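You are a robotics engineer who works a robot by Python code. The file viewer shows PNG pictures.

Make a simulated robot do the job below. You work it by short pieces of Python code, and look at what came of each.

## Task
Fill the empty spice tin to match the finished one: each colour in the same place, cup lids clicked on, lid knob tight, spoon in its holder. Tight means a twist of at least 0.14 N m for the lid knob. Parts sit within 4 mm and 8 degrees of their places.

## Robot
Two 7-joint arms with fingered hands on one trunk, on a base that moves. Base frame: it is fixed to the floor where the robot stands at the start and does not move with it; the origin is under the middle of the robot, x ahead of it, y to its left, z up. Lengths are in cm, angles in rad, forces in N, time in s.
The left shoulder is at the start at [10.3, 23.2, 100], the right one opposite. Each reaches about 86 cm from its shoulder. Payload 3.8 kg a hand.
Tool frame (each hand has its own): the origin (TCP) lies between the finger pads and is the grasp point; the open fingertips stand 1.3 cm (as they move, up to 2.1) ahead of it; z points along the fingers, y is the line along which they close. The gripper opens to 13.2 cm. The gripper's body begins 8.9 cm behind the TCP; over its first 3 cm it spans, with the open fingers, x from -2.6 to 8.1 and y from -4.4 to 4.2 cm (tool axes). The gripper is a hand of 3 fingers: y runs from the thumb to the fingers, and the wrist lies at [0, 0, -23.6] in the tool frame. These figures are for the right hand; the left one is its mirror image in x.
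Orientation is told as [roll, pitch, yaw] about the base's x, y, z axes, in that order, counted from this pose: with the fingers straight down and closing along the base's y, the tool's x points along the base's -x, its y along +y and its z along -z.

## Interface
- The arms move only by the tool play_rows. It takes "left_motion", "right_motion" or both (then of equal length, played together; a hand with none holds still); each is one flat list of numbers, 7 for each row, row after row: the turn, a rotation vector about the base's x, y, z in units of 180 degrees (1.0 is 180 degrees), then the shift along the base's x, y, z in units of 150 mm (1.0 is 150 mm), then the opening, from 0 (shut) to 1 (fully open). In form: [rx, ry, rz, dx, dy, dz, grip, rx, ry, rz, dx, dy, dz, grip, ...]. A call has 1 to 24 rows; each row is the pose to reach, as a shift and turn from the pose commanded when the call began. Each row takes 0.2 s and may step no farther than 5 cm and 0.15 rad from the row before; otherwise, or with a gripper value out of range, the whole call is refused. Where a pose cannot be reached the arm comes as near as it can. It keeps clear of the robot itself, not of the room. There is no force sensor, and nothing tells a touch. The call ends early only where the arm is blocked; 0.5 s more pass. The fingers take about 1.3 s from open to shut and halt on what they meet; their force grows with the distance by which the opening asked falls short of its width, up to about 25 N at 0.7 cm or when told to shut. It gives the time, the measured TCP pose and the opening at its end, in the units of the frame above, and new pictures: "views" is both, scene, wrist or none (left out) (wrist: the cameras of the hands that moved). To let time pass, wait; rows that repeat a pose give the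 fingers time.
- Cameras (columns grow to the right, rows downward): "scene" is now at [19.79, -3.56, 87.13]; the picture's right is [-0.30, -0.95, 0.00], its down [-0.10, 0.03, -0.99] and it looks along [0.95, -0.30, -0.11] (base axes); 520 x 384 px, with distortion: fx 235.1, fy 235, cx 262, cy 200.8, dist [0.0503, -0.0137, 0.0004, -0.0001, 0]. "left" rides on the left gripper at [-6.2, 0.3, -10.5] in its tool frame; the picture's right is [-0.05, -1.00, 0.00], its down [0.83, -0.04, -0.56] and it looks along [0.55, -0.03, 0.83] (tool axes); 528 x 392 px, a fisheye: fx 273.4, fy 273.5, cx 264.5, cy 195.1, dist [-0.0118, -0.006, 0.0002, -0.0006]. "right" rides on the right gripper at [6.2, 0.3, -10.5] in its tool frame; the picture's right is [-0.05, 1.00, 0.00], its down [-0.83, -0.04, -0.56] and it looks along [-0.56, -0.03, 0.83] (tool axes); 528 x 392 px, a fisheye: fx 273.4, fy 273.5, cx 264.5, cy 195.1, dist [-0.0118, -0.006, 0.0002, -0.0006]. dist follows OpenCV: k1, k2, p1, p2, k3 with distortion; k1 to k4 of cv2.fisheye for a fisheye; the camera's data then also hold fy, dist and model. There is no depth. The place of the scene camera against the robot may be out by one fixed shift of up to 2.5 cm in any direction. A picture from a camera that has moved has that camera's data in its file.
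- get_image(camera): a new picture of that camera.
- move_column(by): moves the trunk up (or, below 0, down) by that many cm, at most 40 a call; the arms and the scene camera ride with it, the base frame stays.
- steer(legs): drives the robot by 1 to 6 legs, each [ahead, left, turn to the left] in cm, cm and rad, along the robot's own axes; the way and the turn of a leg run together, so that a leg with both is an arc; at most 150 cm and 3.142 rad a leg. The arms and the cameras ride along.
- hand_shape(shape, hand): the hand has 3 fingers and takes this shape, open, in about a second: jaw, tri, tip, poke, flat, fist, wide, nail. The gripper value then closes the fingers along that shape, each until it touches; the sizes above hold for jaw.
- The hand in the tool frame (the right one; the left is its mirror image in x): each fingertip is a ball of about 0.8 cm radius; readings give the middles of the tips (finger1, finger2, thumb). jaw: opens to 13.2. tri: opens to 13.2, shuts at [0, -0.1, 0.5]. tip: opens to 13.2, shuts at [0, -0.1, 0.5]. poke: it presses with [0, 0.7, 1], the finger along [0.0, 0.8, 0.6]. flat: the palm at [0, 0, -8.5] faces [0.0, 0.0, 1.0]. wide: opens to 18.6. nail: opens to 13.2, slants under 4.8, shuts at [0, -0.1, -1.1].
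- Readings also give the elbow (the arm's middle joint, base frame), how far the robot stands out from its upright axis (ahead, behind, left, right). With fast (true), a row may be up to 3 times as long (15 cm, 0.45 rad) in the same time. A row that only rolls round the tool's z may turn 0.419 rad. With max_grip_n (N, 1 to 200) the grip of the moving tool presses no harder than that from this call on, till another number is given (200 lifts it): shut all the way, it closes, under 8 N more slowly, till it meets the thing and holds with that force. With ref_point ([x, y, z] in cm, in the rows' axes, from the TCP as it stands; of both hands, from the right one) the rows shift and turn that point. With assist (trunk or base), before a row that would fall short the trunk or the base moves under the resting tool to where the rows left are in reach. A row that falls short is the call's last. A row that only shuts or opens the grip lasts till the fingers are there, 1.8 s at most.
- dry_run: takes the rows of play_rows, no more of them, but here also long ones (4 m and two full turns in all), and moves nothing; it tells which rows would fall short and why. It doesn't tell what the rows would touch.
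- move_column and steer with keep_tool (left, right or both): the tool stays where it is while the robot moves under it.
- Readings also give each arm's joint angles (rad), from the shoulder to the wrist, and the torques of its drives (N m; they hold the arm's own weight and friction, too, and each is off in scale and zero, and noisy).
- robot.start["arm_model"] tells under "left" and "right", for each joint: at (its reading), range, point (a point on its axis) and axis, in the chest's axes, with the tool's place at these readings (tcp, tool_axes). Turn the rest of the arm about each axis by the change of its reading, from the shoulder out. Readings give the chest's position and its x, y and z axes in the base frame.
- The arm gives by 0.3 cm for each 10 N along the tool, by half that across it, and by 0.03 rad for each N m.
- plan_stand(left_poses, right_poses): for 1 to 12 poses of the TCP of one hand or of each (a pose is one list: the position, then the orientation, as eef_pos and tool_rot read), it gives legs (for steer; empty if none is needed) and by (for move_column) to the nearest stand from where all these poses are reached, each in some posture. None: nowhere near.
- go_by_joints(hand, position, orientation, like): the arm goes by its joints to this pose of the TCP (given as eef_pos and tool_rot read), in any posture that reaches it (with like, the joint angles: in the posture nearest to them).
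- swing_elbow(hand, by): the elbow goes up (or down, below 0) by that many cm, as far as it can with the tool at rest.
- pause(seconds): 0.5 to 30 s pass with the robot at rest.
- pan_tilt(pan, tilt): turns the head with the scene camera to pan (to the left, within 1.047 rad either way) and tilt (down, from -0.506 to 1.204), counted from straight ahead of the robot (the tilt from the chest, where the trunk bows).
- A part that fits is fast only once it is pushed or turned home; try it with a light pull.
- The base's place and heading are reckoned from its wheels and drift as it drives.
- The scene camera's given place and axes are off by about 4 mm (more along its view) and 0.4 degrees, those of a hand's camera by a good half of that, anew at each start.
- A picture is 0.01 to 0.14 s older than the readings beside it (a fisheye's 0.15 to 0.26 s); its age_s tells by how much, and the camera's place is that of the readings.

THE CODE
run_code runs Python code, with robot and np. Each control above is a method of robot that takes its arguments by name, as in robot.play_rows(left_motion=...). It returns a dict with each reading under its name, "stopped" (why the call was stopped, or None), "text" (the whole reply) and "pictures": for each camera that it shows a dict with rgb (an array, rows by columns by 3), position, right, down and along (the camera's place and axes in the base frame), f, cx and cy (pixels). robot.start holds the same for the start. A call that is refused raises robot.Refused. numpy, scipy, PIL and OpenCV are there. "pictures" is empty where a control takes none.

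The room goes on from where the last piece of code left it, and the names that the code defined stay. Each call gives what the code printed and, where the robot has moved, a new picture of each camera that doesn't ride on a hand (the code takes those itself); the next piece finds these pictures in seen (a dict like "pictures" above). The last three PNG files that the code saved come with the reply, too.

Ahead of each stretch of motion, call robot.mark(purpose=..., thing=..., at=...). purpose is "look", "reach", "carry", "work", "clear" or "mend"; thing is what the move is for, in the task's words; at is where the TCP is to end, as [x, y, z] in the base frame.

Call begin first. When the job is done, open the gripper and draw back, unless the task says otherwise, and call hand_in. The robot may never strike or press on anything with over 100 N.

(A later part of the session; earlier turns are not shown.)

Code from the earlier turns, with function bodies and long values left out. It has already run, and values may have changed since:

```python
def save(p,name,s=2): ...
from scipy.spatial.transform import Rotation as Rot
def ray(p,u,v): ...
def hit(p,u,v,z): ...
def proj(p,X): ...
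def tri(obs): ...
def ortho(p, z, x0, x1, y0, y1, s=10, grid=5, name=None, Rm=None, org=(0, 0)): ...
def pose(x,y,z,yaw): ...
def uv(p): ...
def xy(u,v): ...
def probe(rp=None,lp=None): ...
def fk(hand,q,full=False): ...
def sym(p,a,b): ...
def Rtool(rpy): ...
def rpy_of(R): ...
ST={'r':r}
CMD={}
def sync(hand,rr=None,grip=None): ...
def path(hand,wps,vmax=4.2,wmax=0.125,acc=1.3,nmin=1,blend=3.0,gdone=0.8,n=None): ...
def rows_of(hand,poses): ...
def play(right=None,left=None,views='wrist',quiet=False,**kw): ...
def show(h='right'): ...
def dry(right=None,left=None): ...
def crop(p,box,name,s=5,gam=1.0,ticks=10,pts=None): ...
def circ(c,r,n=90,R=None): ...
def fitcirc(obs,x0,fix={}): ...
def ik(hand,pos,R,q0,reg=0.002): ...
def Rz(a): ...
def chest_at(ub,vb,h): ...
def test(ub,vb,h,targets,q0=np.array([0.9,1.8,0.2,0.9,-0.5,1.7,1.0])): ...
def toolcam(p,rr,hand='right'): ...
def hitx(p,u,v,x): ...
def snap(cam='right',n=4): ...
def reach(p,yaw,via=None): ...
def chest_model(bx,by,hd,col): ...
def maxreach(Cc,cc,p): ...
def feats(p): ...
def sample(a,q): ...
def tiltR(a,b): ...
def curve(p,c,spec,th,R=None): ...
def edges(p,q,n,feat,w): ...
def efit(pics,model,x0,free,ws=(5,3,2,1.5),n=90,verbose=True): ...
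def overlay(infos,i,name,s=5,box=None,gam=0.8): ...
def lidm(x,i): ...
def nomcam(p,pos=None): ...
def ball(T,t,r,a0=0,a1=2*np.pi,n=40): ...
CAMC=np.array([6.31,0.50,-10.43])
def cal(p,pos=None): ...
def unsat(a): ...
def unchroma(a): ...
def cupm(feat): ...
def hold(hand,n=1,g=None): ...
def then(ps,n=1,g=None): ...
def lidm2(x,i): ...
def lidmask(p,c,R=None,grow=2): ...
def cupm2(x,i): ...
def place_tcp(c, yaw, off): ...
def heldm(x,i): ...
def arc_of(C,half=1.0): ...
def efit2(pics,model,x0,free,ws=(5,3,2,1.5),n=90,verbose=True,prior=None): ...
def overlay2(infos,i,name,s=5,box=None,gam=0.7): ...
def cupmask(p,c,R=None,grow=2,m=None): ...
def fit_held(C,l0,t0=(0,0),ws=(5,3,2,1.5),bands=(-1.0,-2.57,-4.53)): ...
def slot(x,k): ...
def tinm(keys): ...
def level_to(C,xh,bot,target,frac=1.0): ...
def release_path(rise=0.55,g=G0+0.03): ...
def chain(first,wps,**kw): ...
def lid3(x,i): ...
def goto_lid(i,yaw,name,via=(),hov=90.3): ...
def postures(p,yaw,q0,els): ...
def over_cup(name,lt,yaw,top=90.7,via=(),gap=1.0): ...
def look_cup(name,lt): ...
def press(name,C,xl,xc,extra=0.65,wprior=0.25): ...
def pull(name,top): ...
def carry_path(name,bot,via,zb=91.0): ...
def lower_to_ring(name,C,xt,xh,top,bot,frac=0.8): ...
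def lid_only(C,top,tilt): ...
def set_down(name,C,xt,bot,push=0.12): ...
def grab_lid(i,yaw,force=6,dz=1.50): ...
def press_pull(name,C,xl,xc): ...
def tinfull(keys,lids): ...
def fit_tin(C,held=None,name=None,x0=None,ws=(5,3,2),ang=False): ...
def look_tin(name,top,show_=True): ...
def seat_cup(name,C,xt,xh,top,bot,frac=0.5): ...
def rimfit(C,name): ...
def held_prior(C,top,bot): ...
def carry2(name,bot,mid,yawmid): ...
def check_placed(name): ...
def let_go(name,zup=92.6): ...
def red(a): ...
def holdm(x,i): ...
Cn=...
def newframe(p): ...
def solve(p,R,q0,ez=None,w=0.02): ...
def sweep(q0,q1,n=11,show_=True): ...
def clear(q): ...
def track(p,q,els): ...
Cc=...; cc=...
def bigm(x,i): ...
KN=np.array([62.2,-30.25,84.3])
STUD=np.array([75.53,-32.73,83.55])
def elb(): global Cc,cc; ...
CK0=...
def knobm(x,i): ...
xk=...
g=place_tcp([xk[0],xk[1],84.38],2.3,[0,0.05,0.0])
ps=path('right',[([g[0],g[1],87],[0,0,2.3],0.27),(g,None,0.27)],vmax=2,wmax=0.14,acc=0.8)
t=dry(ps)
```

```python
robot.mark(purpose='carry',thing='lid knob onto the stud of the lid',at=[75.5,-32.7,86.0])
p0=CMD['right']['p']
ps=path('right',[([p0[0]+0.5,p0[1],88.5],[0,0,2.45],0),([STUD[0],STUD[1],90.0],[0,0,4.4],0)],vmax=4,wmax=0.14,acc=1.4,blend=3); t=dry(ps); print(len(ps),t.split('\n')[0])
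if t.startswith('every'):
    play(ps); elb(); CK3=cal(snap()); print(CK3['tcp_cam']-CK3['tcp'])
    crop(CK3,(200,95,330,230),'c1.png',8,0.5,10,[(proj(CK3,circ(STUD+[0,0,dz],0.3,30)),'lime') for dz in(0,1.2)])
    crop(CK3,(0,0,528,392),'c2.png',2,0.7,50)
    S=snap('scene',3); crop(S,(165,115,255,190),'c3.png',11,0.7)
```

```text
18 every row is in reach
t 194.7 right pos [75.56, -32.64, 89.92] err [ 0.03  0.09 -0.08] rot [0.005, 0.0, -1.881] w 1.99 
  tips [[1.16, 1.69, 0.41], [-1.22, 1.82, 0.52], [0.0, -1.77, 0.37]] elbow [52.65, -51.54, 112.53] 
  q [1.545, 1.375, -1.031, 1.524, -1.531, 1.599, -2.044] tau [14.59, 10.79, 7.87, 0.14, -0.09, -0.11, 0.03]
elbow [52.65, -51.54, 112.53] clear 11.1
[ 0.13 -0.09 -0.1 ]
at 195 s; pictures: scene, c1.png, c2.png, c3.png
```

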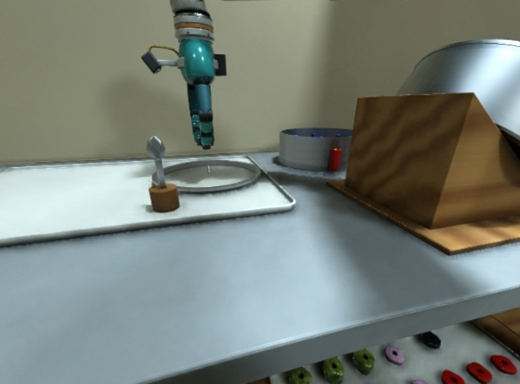

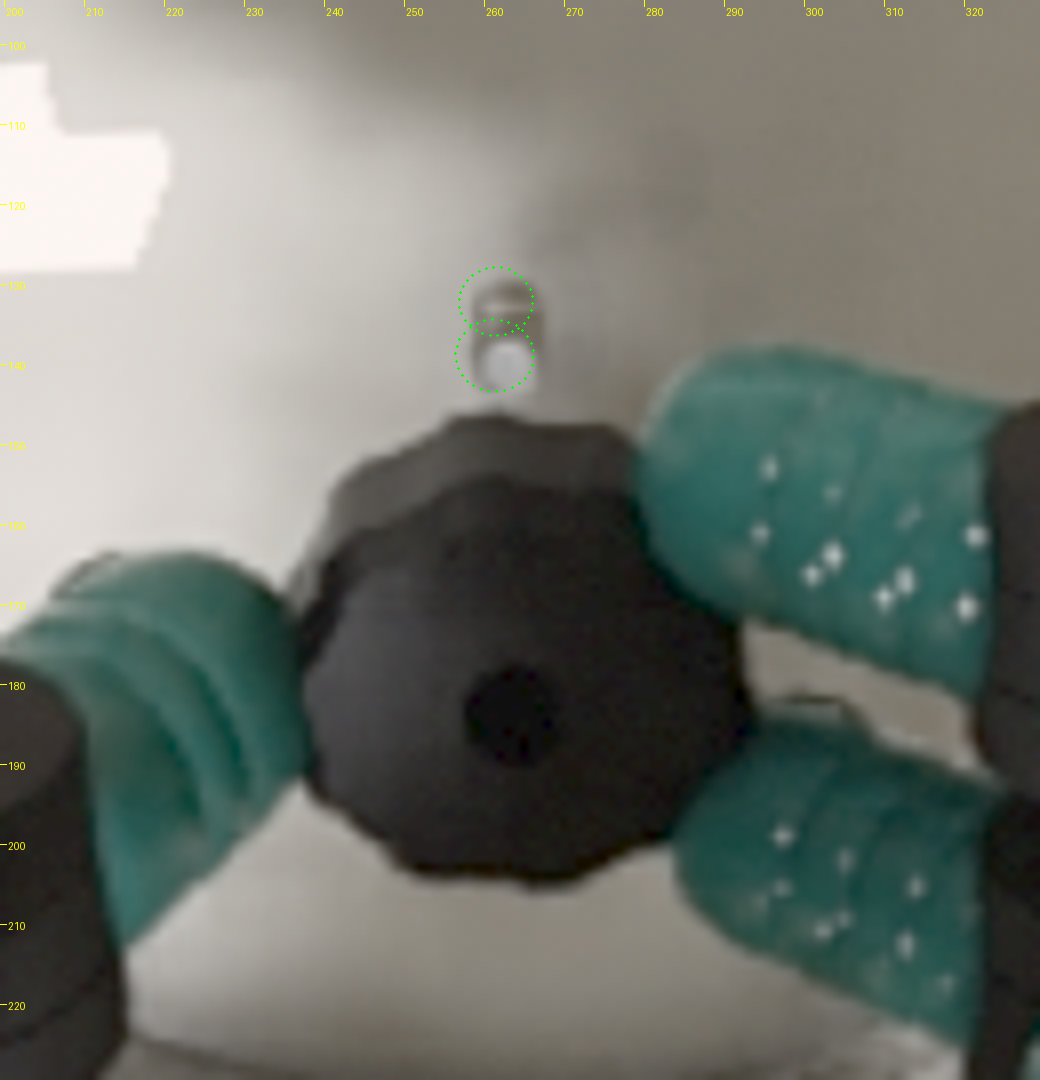

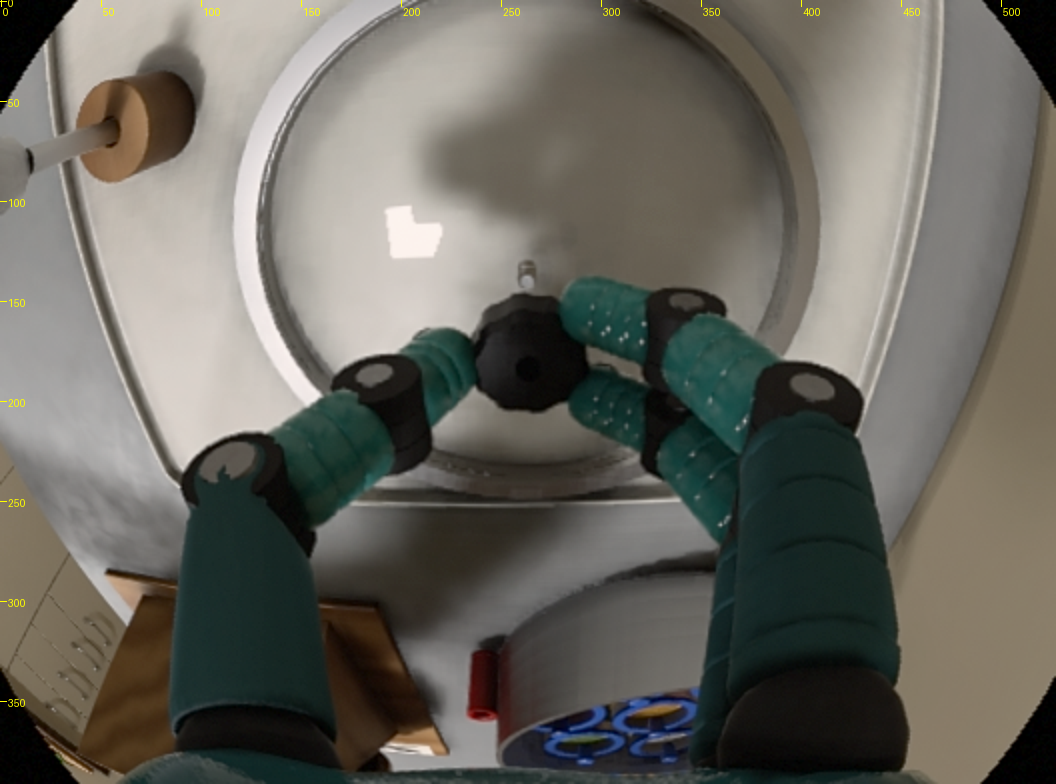

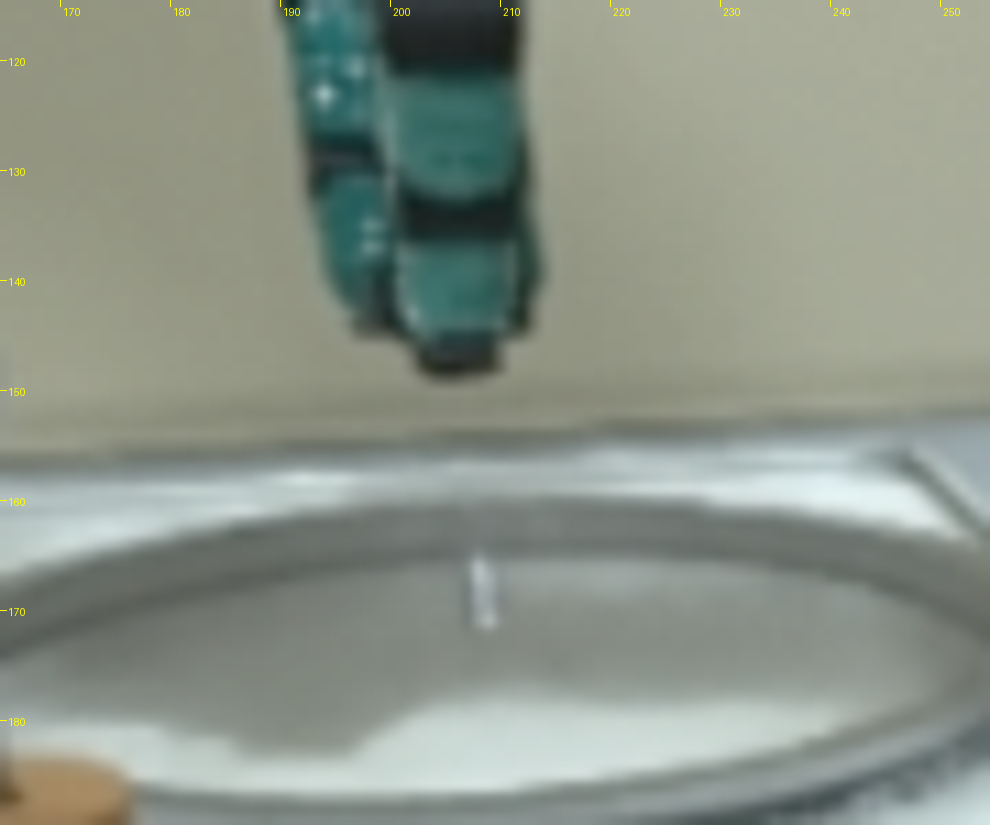

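```python
def bigm2(x,i): return [(x[:3],None,(x[3],[0],'out','any'))]
xb,infb=efit2([CK3],bigm2,[75.55,-32.8,83.6,10.15],[0,1,3],ws=(5,3,2,1.5)); overlay2([infb],0,'c1.png',3)
for z in (84.7,84.8,84.9): print('stud top',hit(CK3,262.8,140.3,z))
Tk=nomcam(CK3,CAMC)
for zt in (-0.05,0.05,0.15): print('hole in tool',hit(Tk,263.3,183.8,zt))
print(CK3['Rt'][:,2],CK3['tcp'])
```

```text
fit [ 75.587 -32.84   83.6    10.401] n 52 med 0.14
stud top [ 75.57 -32.86  84.7 ]
stud top [ 75.59 -32.83  84.8 ]
stud top [ 75.6  -32.79  84.9 ]
hole in tool [-0.02  0.12 -0.05]
hole in tool [-0.08  0.11  0.05]
hole in tool [-0.14  0.11  0.15]
[ 0.  0. -1.] [ 75.53 -32.73  90.  ]
at 195 s; pictures: c1.png
```

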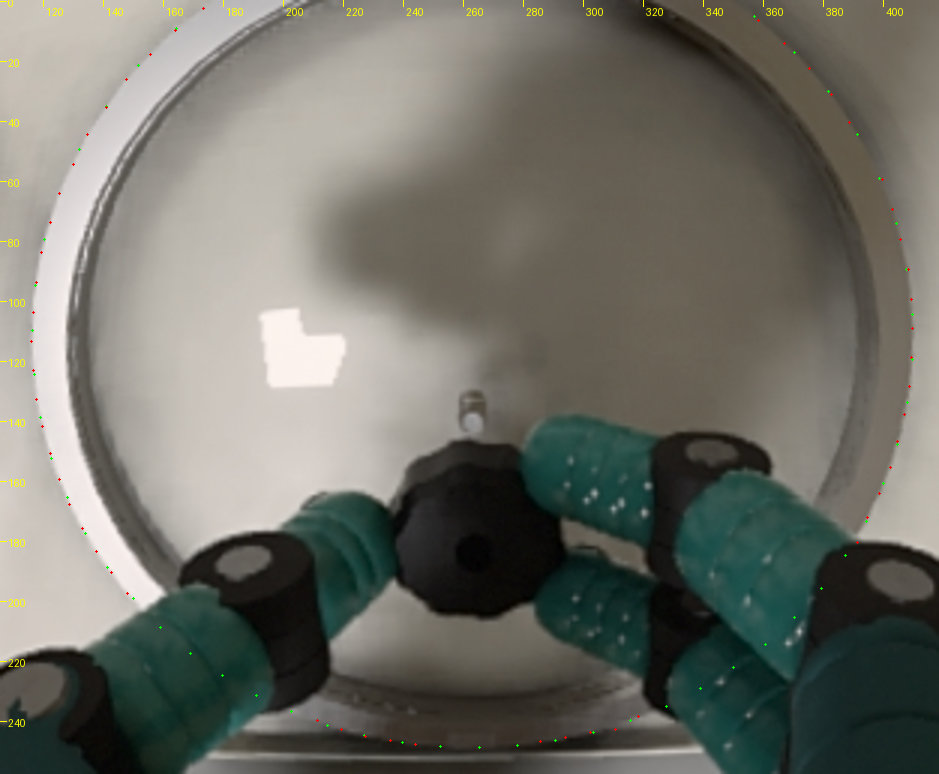

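```python
KOFF=np.array([-0.03,0.12,0.0]); AX=np.array([75.59,-32.83])
def kpose(yaw,z,g=0.0,ax=None,off=None):
    R=Rtool([0,0,yaw]); ax=AX if ax is None else ax; off=KOFF if off is None else off
    return (np.r_[ax,z]-R@off,R,g)
tau0=np.array(ST['r']['right_joint torques']); YK=4.4
rr=play([kpose(YK,z) for z in (89.4,88.4,87.5,86.9,86.5,86.25,86.05)])
print('dtau',np.array(rr['right_joint torques'])-tau0)
def kview(prev=None):
    C=cal(snap(n=3)); S=snap('scene',3); print('cam tcp',C['tcp_cam']-C['tcp'],'cam yaw err %.4f'%((rpy_of(C['Rt'])[2]-rpy_of(CMD['right']['R'])[2]+np.pi)%(2*np.pi)-np.pi))
    xb,infb=efit2([C],bigm2,[*AX,83.6,10.4],[0,1,2],ws=(8,5,3,2,1.5),verbose=False); lt=C['Rt'].T@(xb[:3]-C['tcp']); print('lid centre',xb[:3],'in tool',lt,'n',infb['n'])
    crop(C,(200,120,330,230),'c1.png',7,0.5,10); crop(S,(175,135,245,190),'c2.png',13,0.7); return C,xb,lt
C,xb,lt=kview()
```

```text
t 196.3 right pos [75.57, -32.76, 86.4] err [0.08 0.   0.35] rot [0.007, 0.002, -1.884] w 2.11 
  tips [[1.16, 1.69, 0.41], [-1.14, 1.82, 0.45], [-0.01, -1.67, 0.33]] elbow [52.36, -51.8, 111.3] 
  q [1.485, 1.356, -1.045, 1.524, -1.564, 1.527, -2.04] tau [9.92, 7.45, 3.9, -0.26, -0.19, -0.38, 0.02]
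dtau [-4.67 -3.34 -3.97 -0.4  -0.1  -0.27 -0.01]
cam tcp [ 0.09 -0.11  0.37] cam yaw err 0.0007
lid centre [ 75.38 -32.87  83.15] in tool [-0.14 -0.09  2.9 ] n 46
at 196 s; pictures: scene, c1.png, c2.png
```

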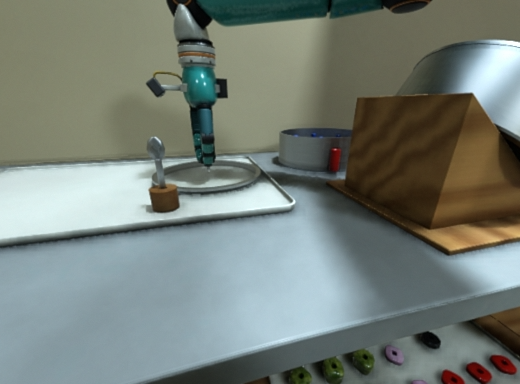

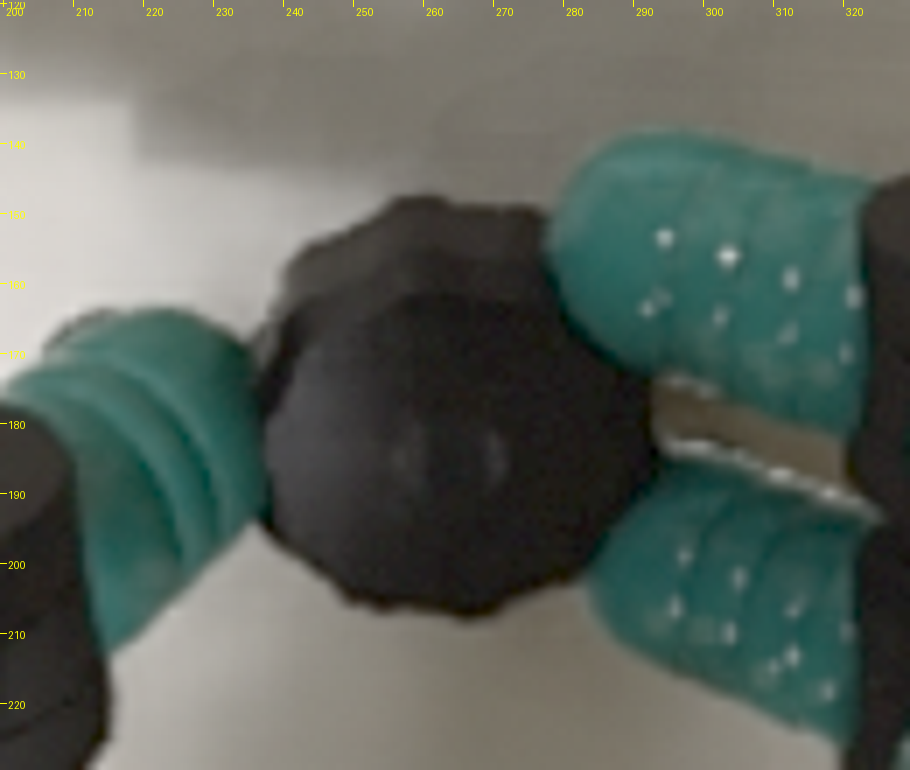

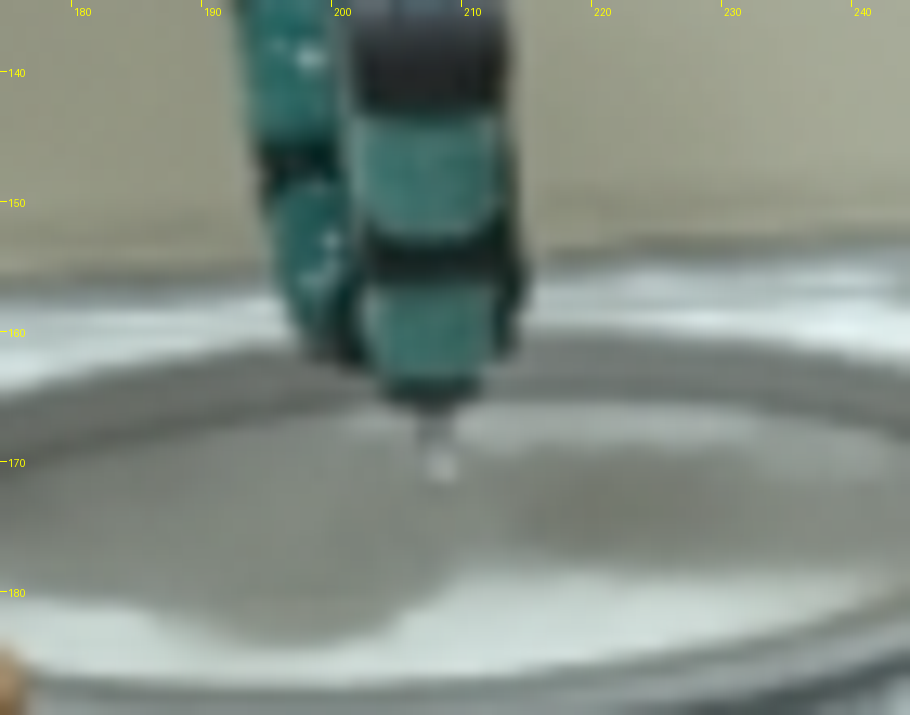

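```python
CK4=C
xb,infb=efit2([C],bigm2,[*AX,83.2,10.4],[0,1,2],ws=(4,3,2,1.5),n=180); overlay2([infb],0,'c1.png',3,(40,20,500,330)); print(C['Rt'].T@(xb[:3]-C['tcp']))
xb3,infb3=efit2([CK3],bigm2,[*AX,83.6,10.4],[0,1,2],ws=(4,3,2,1.5),n=180); print(CK3['Rt'].T@(xb3[:3]-CK3['tcp']))
```

```text
fit [ 75.373 -32.877  83.151  10.4  ] n 97 med 0.13
[-0.15 -0.09  2.9 ]
  fit [ 75.587 -32.841  83.599  10.4  ] n 105 med 0.13
[-0.1   0.07  6.4 ]
at 196 s; pictures: c1.png
```

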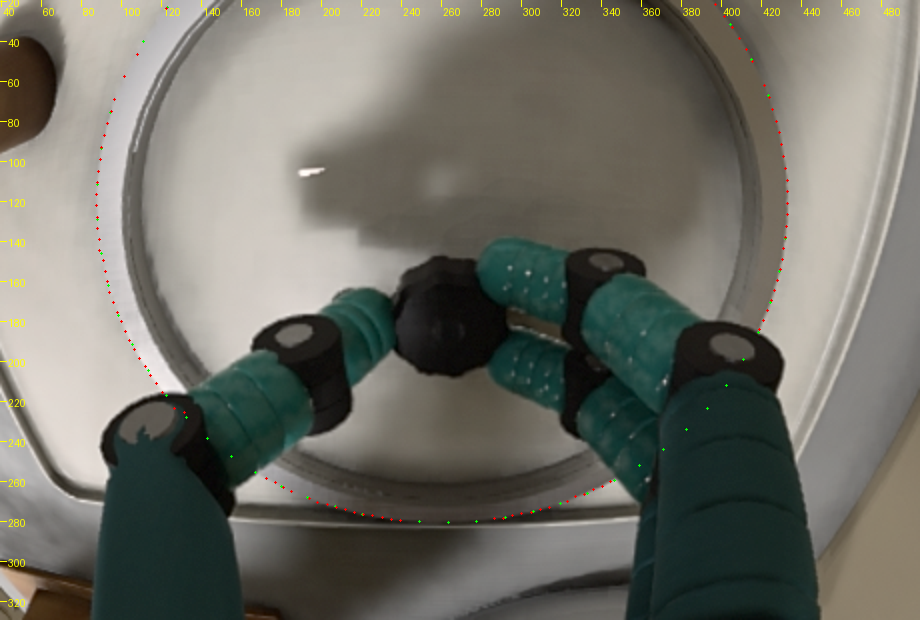

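```python
Tk=nomcam(C,CAMC); hk=hit(Tk,264,185.3,-0.15); print('hole',hk)
dt=np.array([-0.07,-0.22,0]); d=C['Rt']@dt; AX=AX+d[:2]; KOFF=np.array([-0.03,0.12,0]); print(d,AX)
p0=CMD['right']['p']; R_k=CMD['right']['R']
rr=play([(p0+[0,0,0.35],R_k,0),kpose(YK,86.45),kpose(YK,86.38)])
print('dtau',np.array(rr['right_joint torques'])-tau0)
def kview(n=180):
    C=cal(snap(n=3)); S=snap('scene',3); print('cam tcp',C['tcp_cam']-C['tcp'],'cam yaw err %.4f'%((rpy_of(C['Rt'])[2]-rpy_of(CMD['right']['R'])[2]+np.pi)%(2*np.pi)-np.pi))
    xb,infb=efit2([C],bigm2,[*AX,83.5,10.4],[0,1,2],ws=(8,5,3,2,1.5),n=n,verbose=False); lt=C['Rt'].T@(xb[:3]-C['tcp']); print('lid centre',xb[:3],'in tool',lt,'n',infb['n'],'med %.2f'%infb['med'])
    crop(C,(200,120,330,230),'c1.png',7,0.5,10); crop(S,(175,135,245,190),'c2.png',13,0.7); return C,xb,lt
C,xb,lt=kview()
```

```text
hole [-0.04  0.15 -0.15]
[-0.23  0.   -0.  ] [ 75.36 -32.83]
t 197.4 right pos [75.43, -32.75, 86.37] err [ 0.18  0.01 -0.01] rot [0.006, -0.001, -1.884] w 1.94 
  tips [[1.19, 1.72, 0.62], [-1.2, 1.82, 0.56], [0.04, -1.8, 0.48]] elbow [52.45, -51.78, 111.59] 
  q [1.501, 1.367, -1.075, 1.538, -1.55, 1.513, -2.033] tau [13.53, 11.3, 7.28, -0.05, 0.08, 0.14, 0.06]
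dtau [-1.06  0.51 -0.59 -0.19  0.17  0.25  0.03]
cam tcp [0.22 0.07 0.18] cam yaw err 0.0010
lid centre [ 75.38 -32.86  83.58] in tool [-0.06  0.14  2.8 ] n 95 med 0.13
at 197 s; pictures: scene, c1.png, c2.png
```

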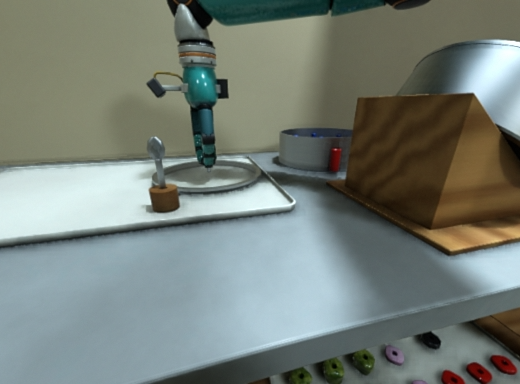

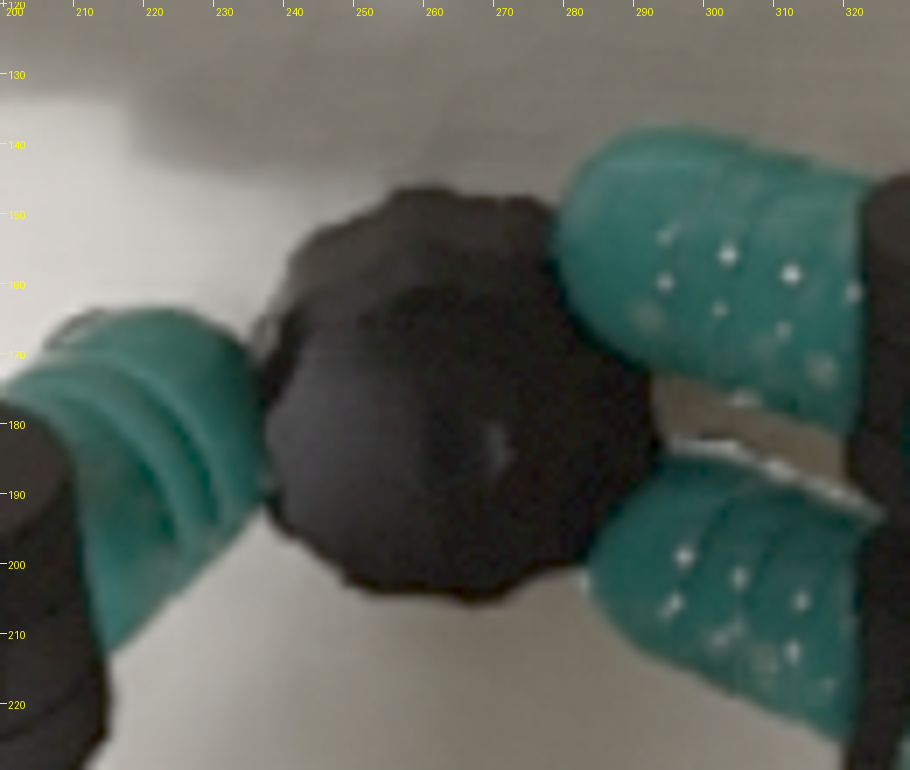

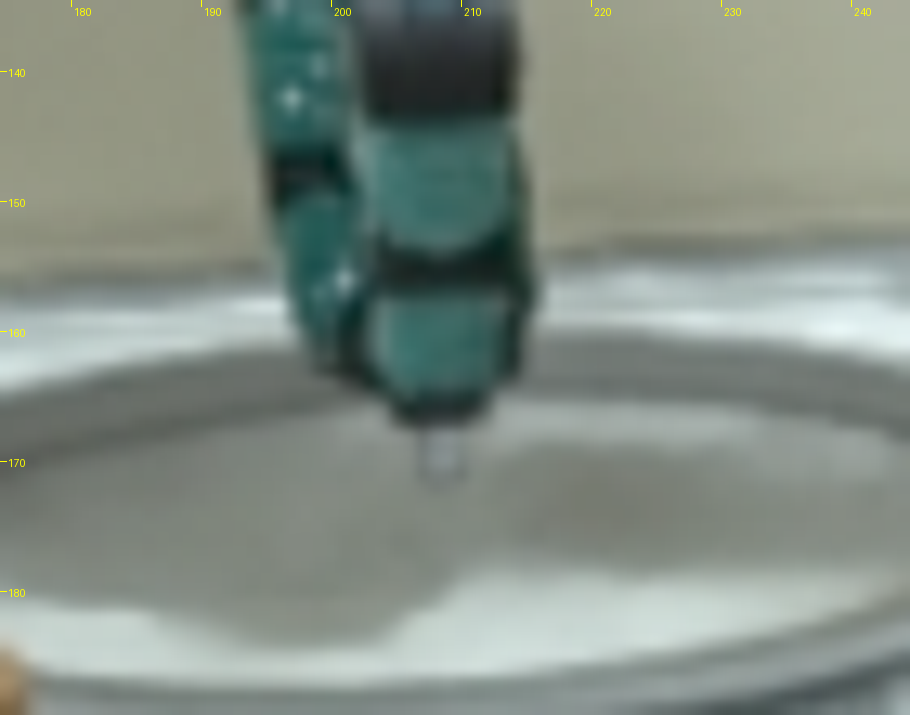

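```python
import inspect
robot.mark(purpose='work',thing='lid knob',at=[75.25,-32.76,85.85])
play(right=[kpose(4.4,86.2),kpose(4.4,86.0),kpose(4.4,85.85)],views='none')
print(np.array(ST['r']['right_joint torques'])-tau0)
CK5,xb,lt=kview()
```

```text
t 198.4 right pos [75.45, -32.71, 85.81] err [ 0.2   0.05 -0.04] rot [0.006, 0.0, -1.884] w 1.94 
  tips [[1.19, 1.72, 0.45], [-1.22, 1.8, 0.38], [0.04, -1.8, 0.48]] elbow [52.52, -51.87, 111.46] 
  q [1.492, 1.365, -1.079, 1.538, -1.555, 1.501, -2.035] tau [13.08, 12.26, 6.97, -0.18, -0.06, 0.34, 0.09]
[-1.51  1.47 -0.9  -0.32  0.03  0.45  0.06]
cam tcp [ 0.11 -0.19 -0.07] cam yaw err 0.0012
lid centre [ 75.33 -32.9   83.61] in tool [-0.11  0.11  2.24] n 97 med 0.16
at 198 s; pictures: scene, c1.png, c2.png
```

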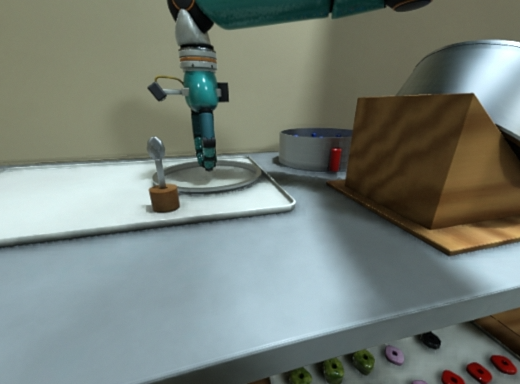

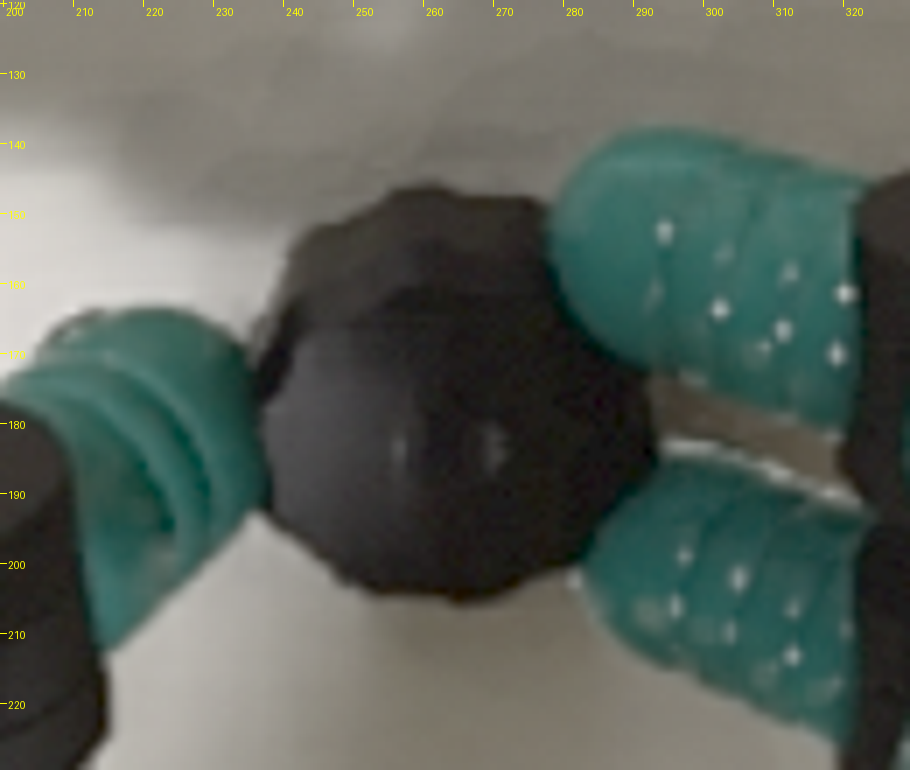

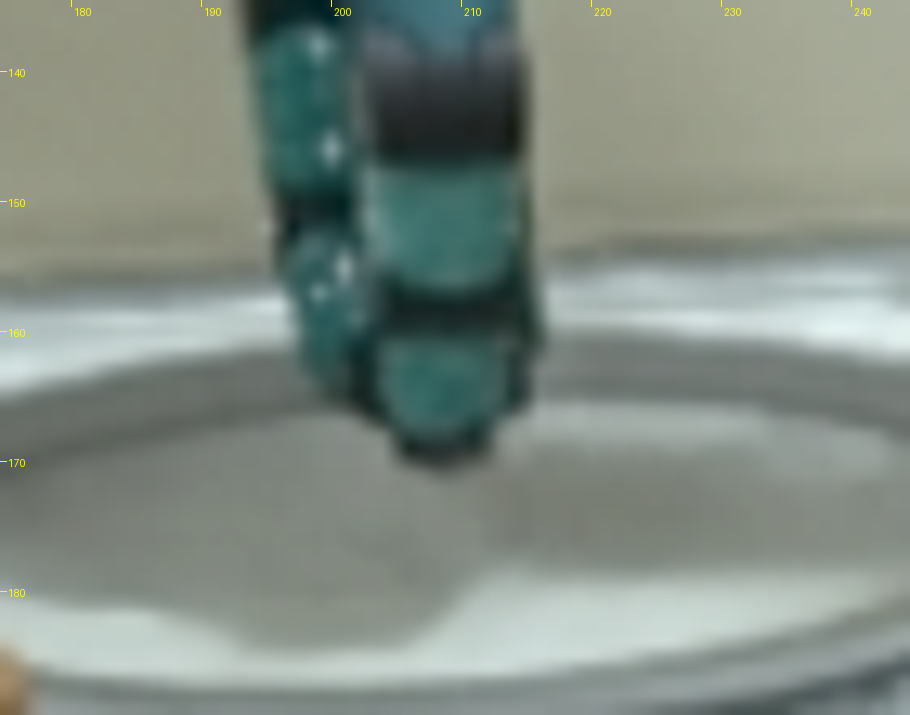

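```python
def twist(y0,y1,z0,z1,g=0.0,w=0.14,**kw):
    n=int(np.ceil(abs(y1-y0)/w))+1
    v=np.ones(n); v[0]=0.5; v[-1]=0.5; s=np.cumsum(v)/v.sum()
    rr=play(right=[kpose(y0+(y1-y0)*t,z0+(z1-z0)*t,g) for t in s],views='none',**kw)
    print('yaw lag %.3f'%((rr['right_tool_rot'][2]-y1+np.pi)%(2*np.pi)-np.pi),'dtau',np.array(rr['right_joint torques'])-tau0)
def tauavg(n=8):
    T=np.array([robot.get_image(camera='right')['right_joint torques'] for i in range(n)]); return T.mean(0),T.std(0)
print(tauavg())
robot.mark(purpose='work',thing='lid knob',at=[75.4,-32.8,85.7])
twist(4.4,1.9,85.85,85.68)
print(tauavg())
CK6,xb,lt=kview()
```

```text
Traceback (most recent call last):
  File "code106", line 8, in <module>
    print(tauavg())
          ~~~~~~^^
  File "code106", line 7, in tauavg
    T=np.array([robot.get_image(camera='right')['right_joint torques'] for i in range(n)]); return T.mean(0),T.std(0)
                ~~~~~~~~~~~~~~~~~~~~~~~~~~~~~~~^^^^^^^^^^^^^^^^^^^^^^^
KeyError: 'right_joint torques'
at 198 s; pictures: none, as the robot has not moved
```

```python
robot.mark(purpose='work',thing='lid knob',at=[75.4,-32.8,85.7])
twist(4.4,1.9,85.85,85.68)
CK6,xb,lt=kview()
```

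```text
t 202.6 right pos [75.69, -32.96, 85.7] err [ 0.21 -0.14  0.02] rot [0.0, 0.002, 1.897] w 1.92 
  tips [[1.2, 1.62, 0.48], [-1.23, 1.72, 0.4], [0.04, -1.8, 0.48]] elbow [52.75, -51.66, 111.35] 
  q [1.499, 1.36, -1.08, 1.52, -1.552, 1.508, 0.457] tau [11.6, 8.43, 6.0, 0.68, 0.8, 0.32, 0.09]
yaw lag -0.003 dtau [-2.99 -2.36 -1.87  0.54  0.89  0.43  0.06]
cam tcp [-0.02 -0.06  0.08] cam yaw err -0.0044
lid centre [ 75.32 -32.73  83.55] in tool [-0.14  0.13  2.13] n 113 med 0.10
at 203 s; pictures: scene, c1.png, c2.png
```

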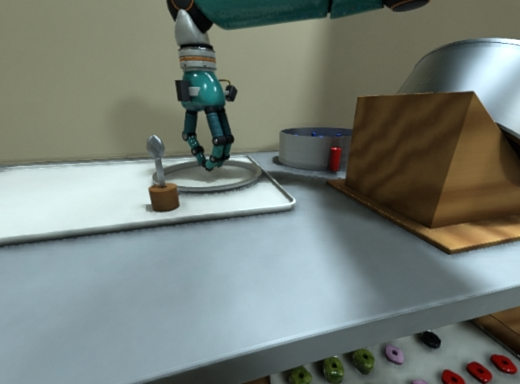

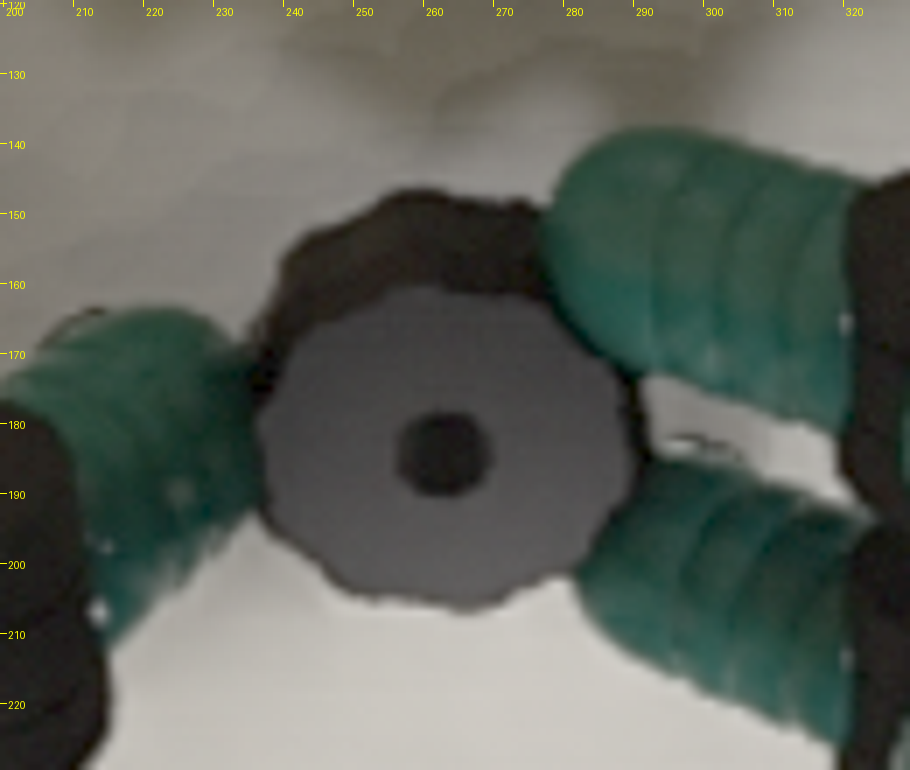

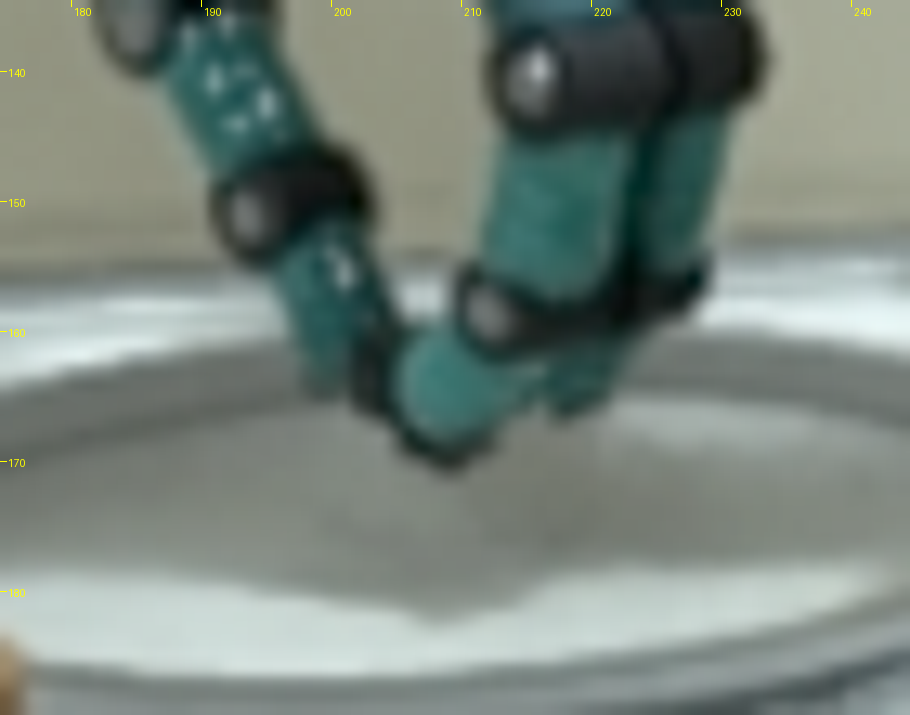

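```python
robot.mark(purpose='work',thing='lid knob',at=[75.4,-32.8,85.5])
twist(1.9,-0.45,85.68,85.45)
CK7,xb,lt=kview()
```

```text
t 206.6 right pos [75.27, -33.24, 85.68] err [-0.01 -0.32  0.23] rot [0.0, -0.001, -0.452] w 2.0 
  tips [[1.2, 1.62, 0.48], [-1.15, 1.83, 0.43], [0.04, -1.8, 0.48]] elbow [52.24, -51.94, 111.62] 
  q [1.508, 1.374, -1.11, 1.532, -1.538, 1.489, 2.808] tau [12.23, 9.1, 5.99, 0.13, 0.0, -0.46, 0.17]
yaw lag -0.002 dtau [-2.36 -1.69 -1.88 -0.01  0.09 -0.35  0.14]
cam tcp [-0.02 -0.07  0.16] cam yaw err -0.0012
lid centre [ 75.42 -32.88  83.41] in tool [-0.11  0.11  2.04] n 110 med 0.13
at 207 s; pictures: scene, c1.png, c2.png
```

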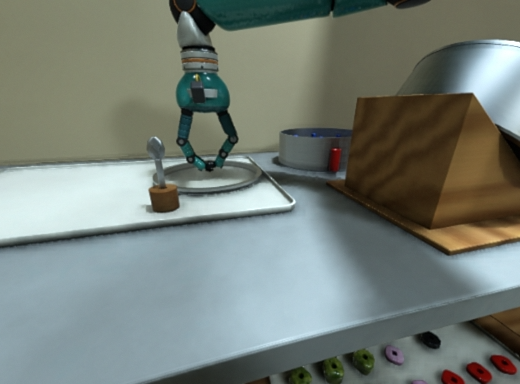

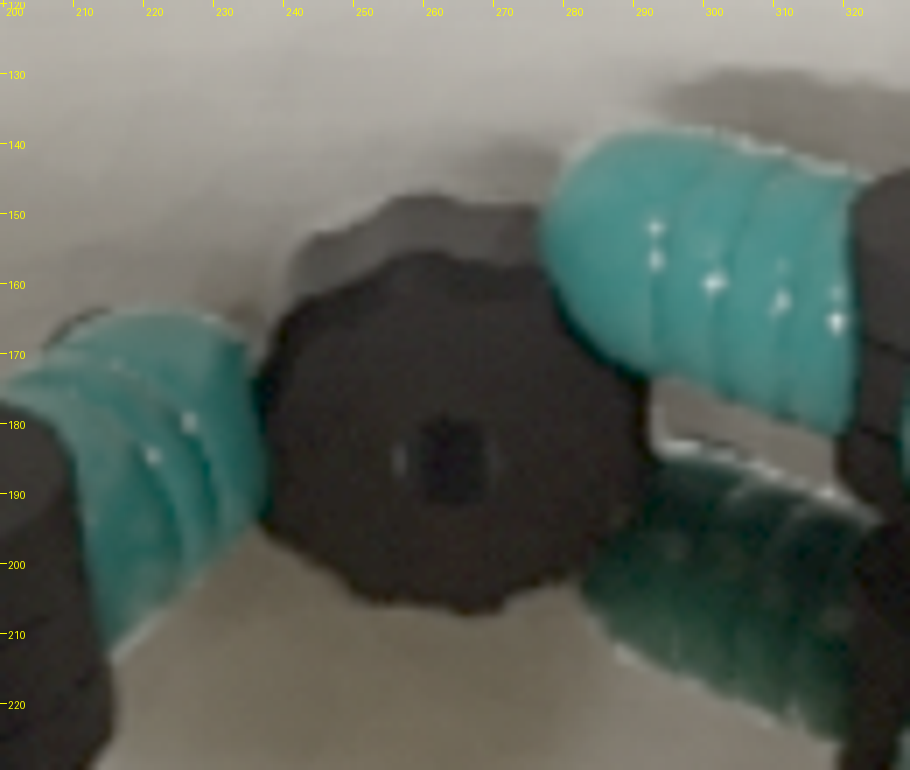

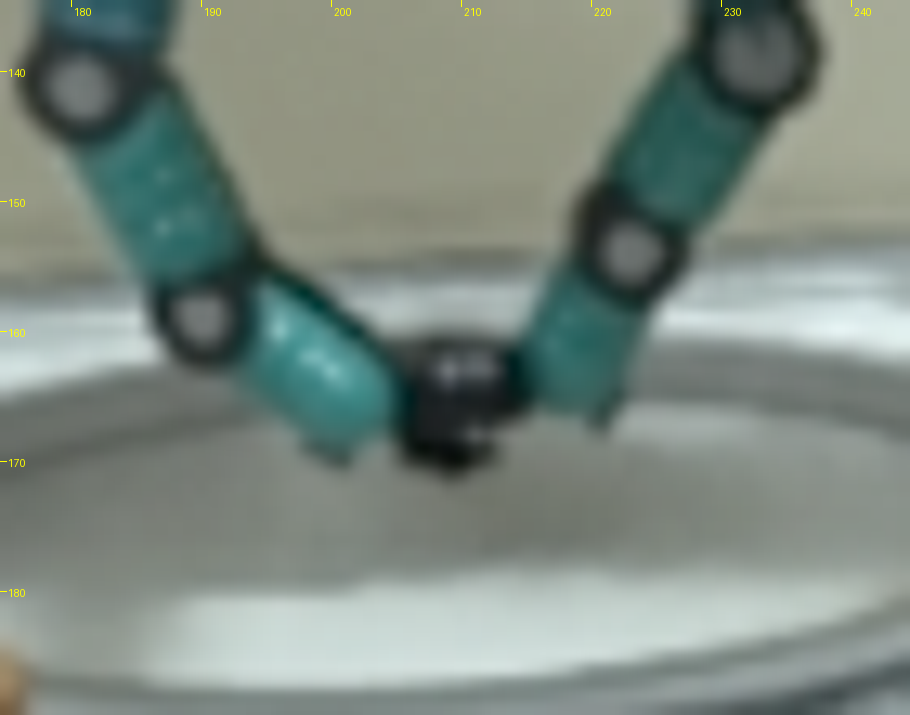

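```python
def rollback(y0,y1,z,gopen=0.30):
    c=CMD['right']; p=c['p'].copy(); p[2]=z
    ps=[(p,c['R'],gopen)]*2
    n=int(np.ceil(abs(y1-y0)/0.40))+1
    v=np.ones(n); v[0]=0.5; v[-1]=0.5; s=np.cumsum(v)/v.sum()
    ps+=[(p,Rtool([0,0,y0+(y1-y0)*t]),gopen) for t in s]
    ps+=[kpose(y1,z,gopen)]
    return ps
ps=rollback(-0.45,4.577,85.62)
try:
    d=robot.dry_run(right_motion=rows_of('right',ps)); print(d['text'][:600])
except Exception as e: print('EXC',e)
```

```text
right hand would fall short: row 11, 12, 13, 14, 15, 16, 17 (row 11: joint 3, 7 at its end (1 is at the shoulder); short by 0.2 cm and 2.531 rad; another posture of the arm reaches the last pose; with assist the robot looks for a place from which the rows are in reach)
right fingertips at the last pose, as now bent (base frame): [[77.1, -31.8, 85.1], [76.9, -34.2, 85.2], [73.5, -32.5, 85.2]]
at 207 s; pictures: scene
```

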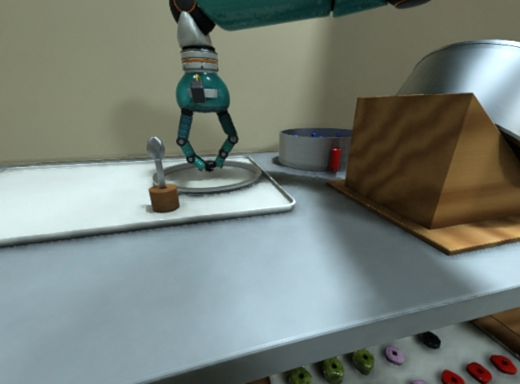

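```python
def rows_of(hand,poses):
    c=CMD[hand]; out=[]; prev=np.zeros(3)
    for p,R,g in poses:
        v=Rot.from_matrix(R@c['R'].T).as_rotvec(); a=np.linalg.norm(v)
        if a>1e-6:
            cand=[v/a*(a+2*np.pi*k) for k in (-1,0,1)]; v=min(cand,key=lambda w:np.linalg.norm(w-prev))
        prev=v
        out+=list(v/np.pi)+list((p-c['p'])/15)+[float(np.clip(g,0,1))]
    return [float(x) for x in out]
d=robot.dry_run(right_motion=rows_of('right',ps)); print(d['text'][:600])
```

```text
every row is in reach
right fingertips at the last pose, as now bent (base frame): [[77.1, -31.8, 85.1], [76.9, -34.2, 85.2], [73.5, -32.5, 85.2]]
at 207 s; pictures: scene
```

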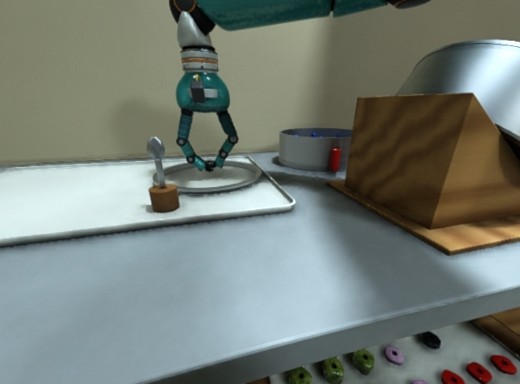

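```python
robot.mark(purpose='reach',thing='lid knob',at=[75.3,-32.8,85.62])
play(right=ps,views='none')
CK8,xb,lt=kview()
```

```text
t 210.2 right pos [75.32, -32.94, 85.58] err [ 0.08 -0.16 -0.04] rot [0.003, 0.002, -1.701] w 4.0 
  tips [[1.19, 2.76, 0.48], [-1.19, 2.86, 0.5], [0.0, -2.9, 0.41]] elbow [52.18, -51.84, 111.22] 
  q [1.475, 1.361, -1.063, 1.536, -1.56, 1.503, -2.22] tau [13.74, 11.62, 7.93, 0.05, 0.01, -0.11, 0.02]
cam tcp [ 0.11 -0.15 -0.04] cam yaw err 0.0085
lid centre [ 75.21 -32.84  83.67] in tool [-0.07 -0.03  1.94] n 106 med 0.13
at 210 s; pictures: scene, c1.png, c2.png
```

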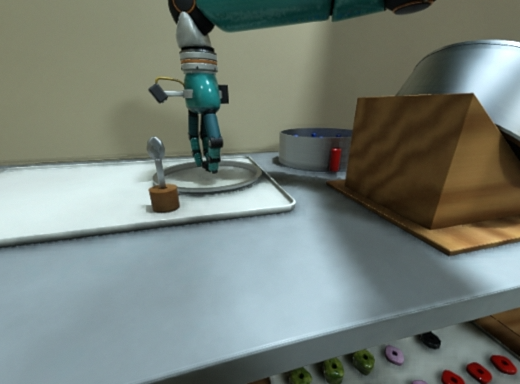

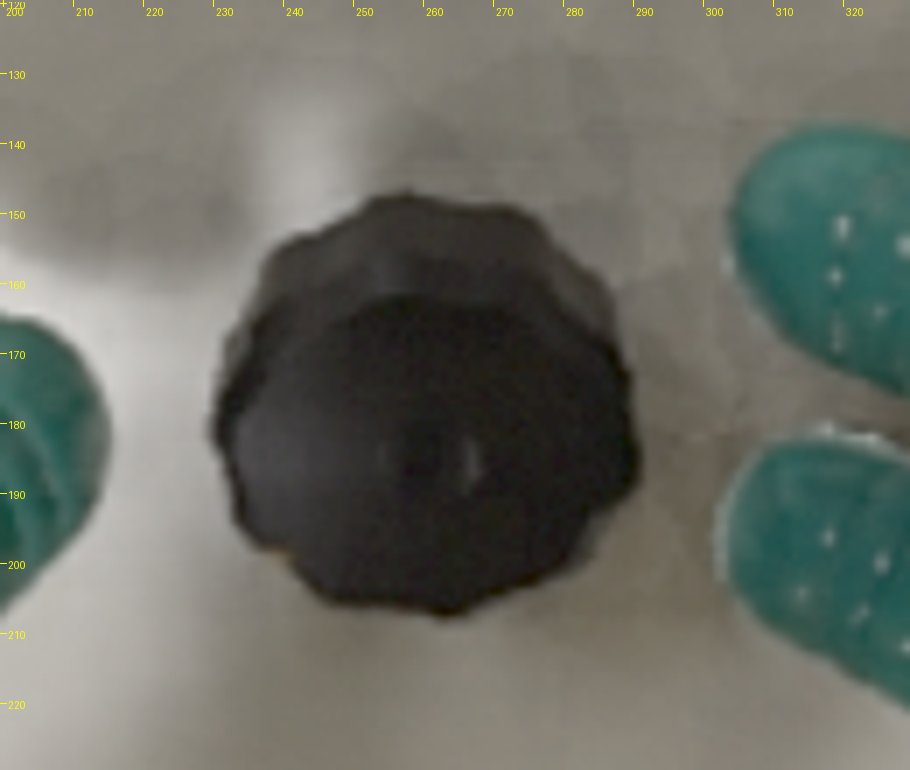

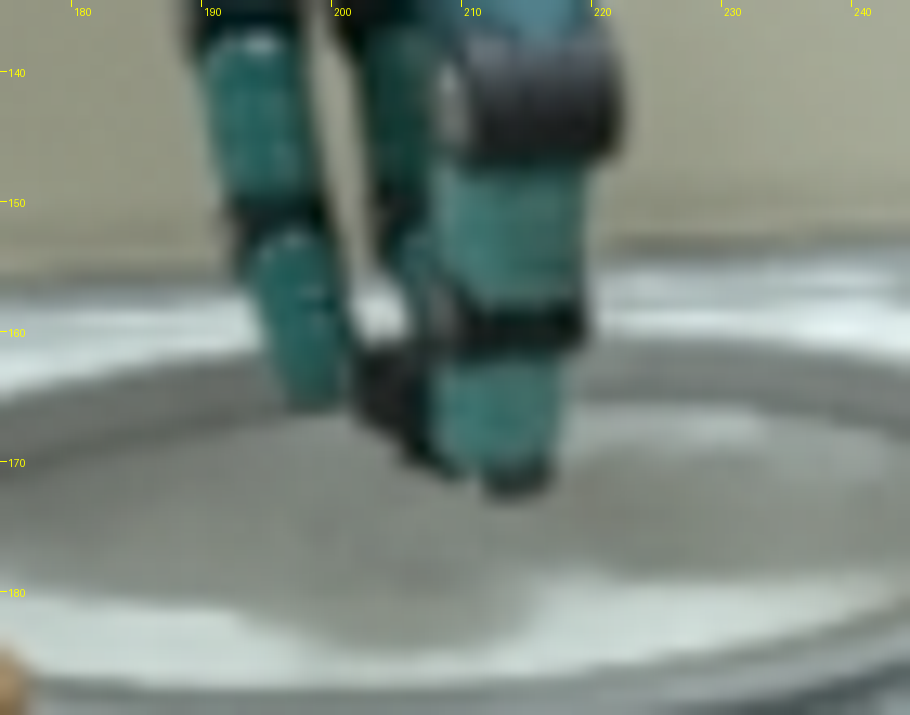

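```python
robot.mark(purpose='work',thing='lid knob',at=[75.3,-32.8,85.35])
play(right=[kpose(4.577,85.6,0.0)]*3,views='none',max_grip_n=18)
print('dtau',np.array(ST['r']['right_joint torques'])-tau0)
twist(4.577,2.9,85.45,85.25)
CK9,xb,lt=kview()
```

```text
t 211.8 right pos [75.28, -32.95, 85.54] err [ 0.04 -0.17 -0.06] rot [0.003, 0.002, -1.703] w 1.84 
  tips [[1.2, 1.7, 0.52], [-1.22, 1.7, 0.59], [-0.01, -1.87, 0.41]] elbow [52.08, -51.97, 111.24] 
  q [1.475, 1.361, -1.063, 1.538, -1.56, 1.503, -2.217] tau [13.78, 10.54, 7.72, 0.28, 0.21, -0.33, 0.08]
dtau [-0.81 -0.25 -0.15  0.14  0.3  -0.22  0.05]
t 214.9 right pos [75.48, -32.79, 85.36] err [ 0.06 -0.07  0.11] rot [-0.002, -0.001, 2.898] w 1.85 
  tips [[1.27, 1.63, 0.38], [-1.24, 1.58, 0.58], [-0.01, -1.87, 0.41]] elbow [52.44, -51.93, 110.86] 
  q [1.484, 1.356, -1.072, 1.524, -1.557, 1.503, -0.541] tau [12.33, 9.29, 6.44, 0.47, 0.18, -0.55, 0.15]
yaw lag -0.002 dtau [-2.26 -1.5  -1.43  0.33  0.27 -0.44  0.12]
cam tcp [-0.15 -0.02  0.24] cam yaw err -0.0009
lid centre [ 75.3  -32.74  83.44] in tool [-0.11  0.05  1.81] n 102 med 0.15
at 215 s; pictures: scene, c1.png, c2.png
```

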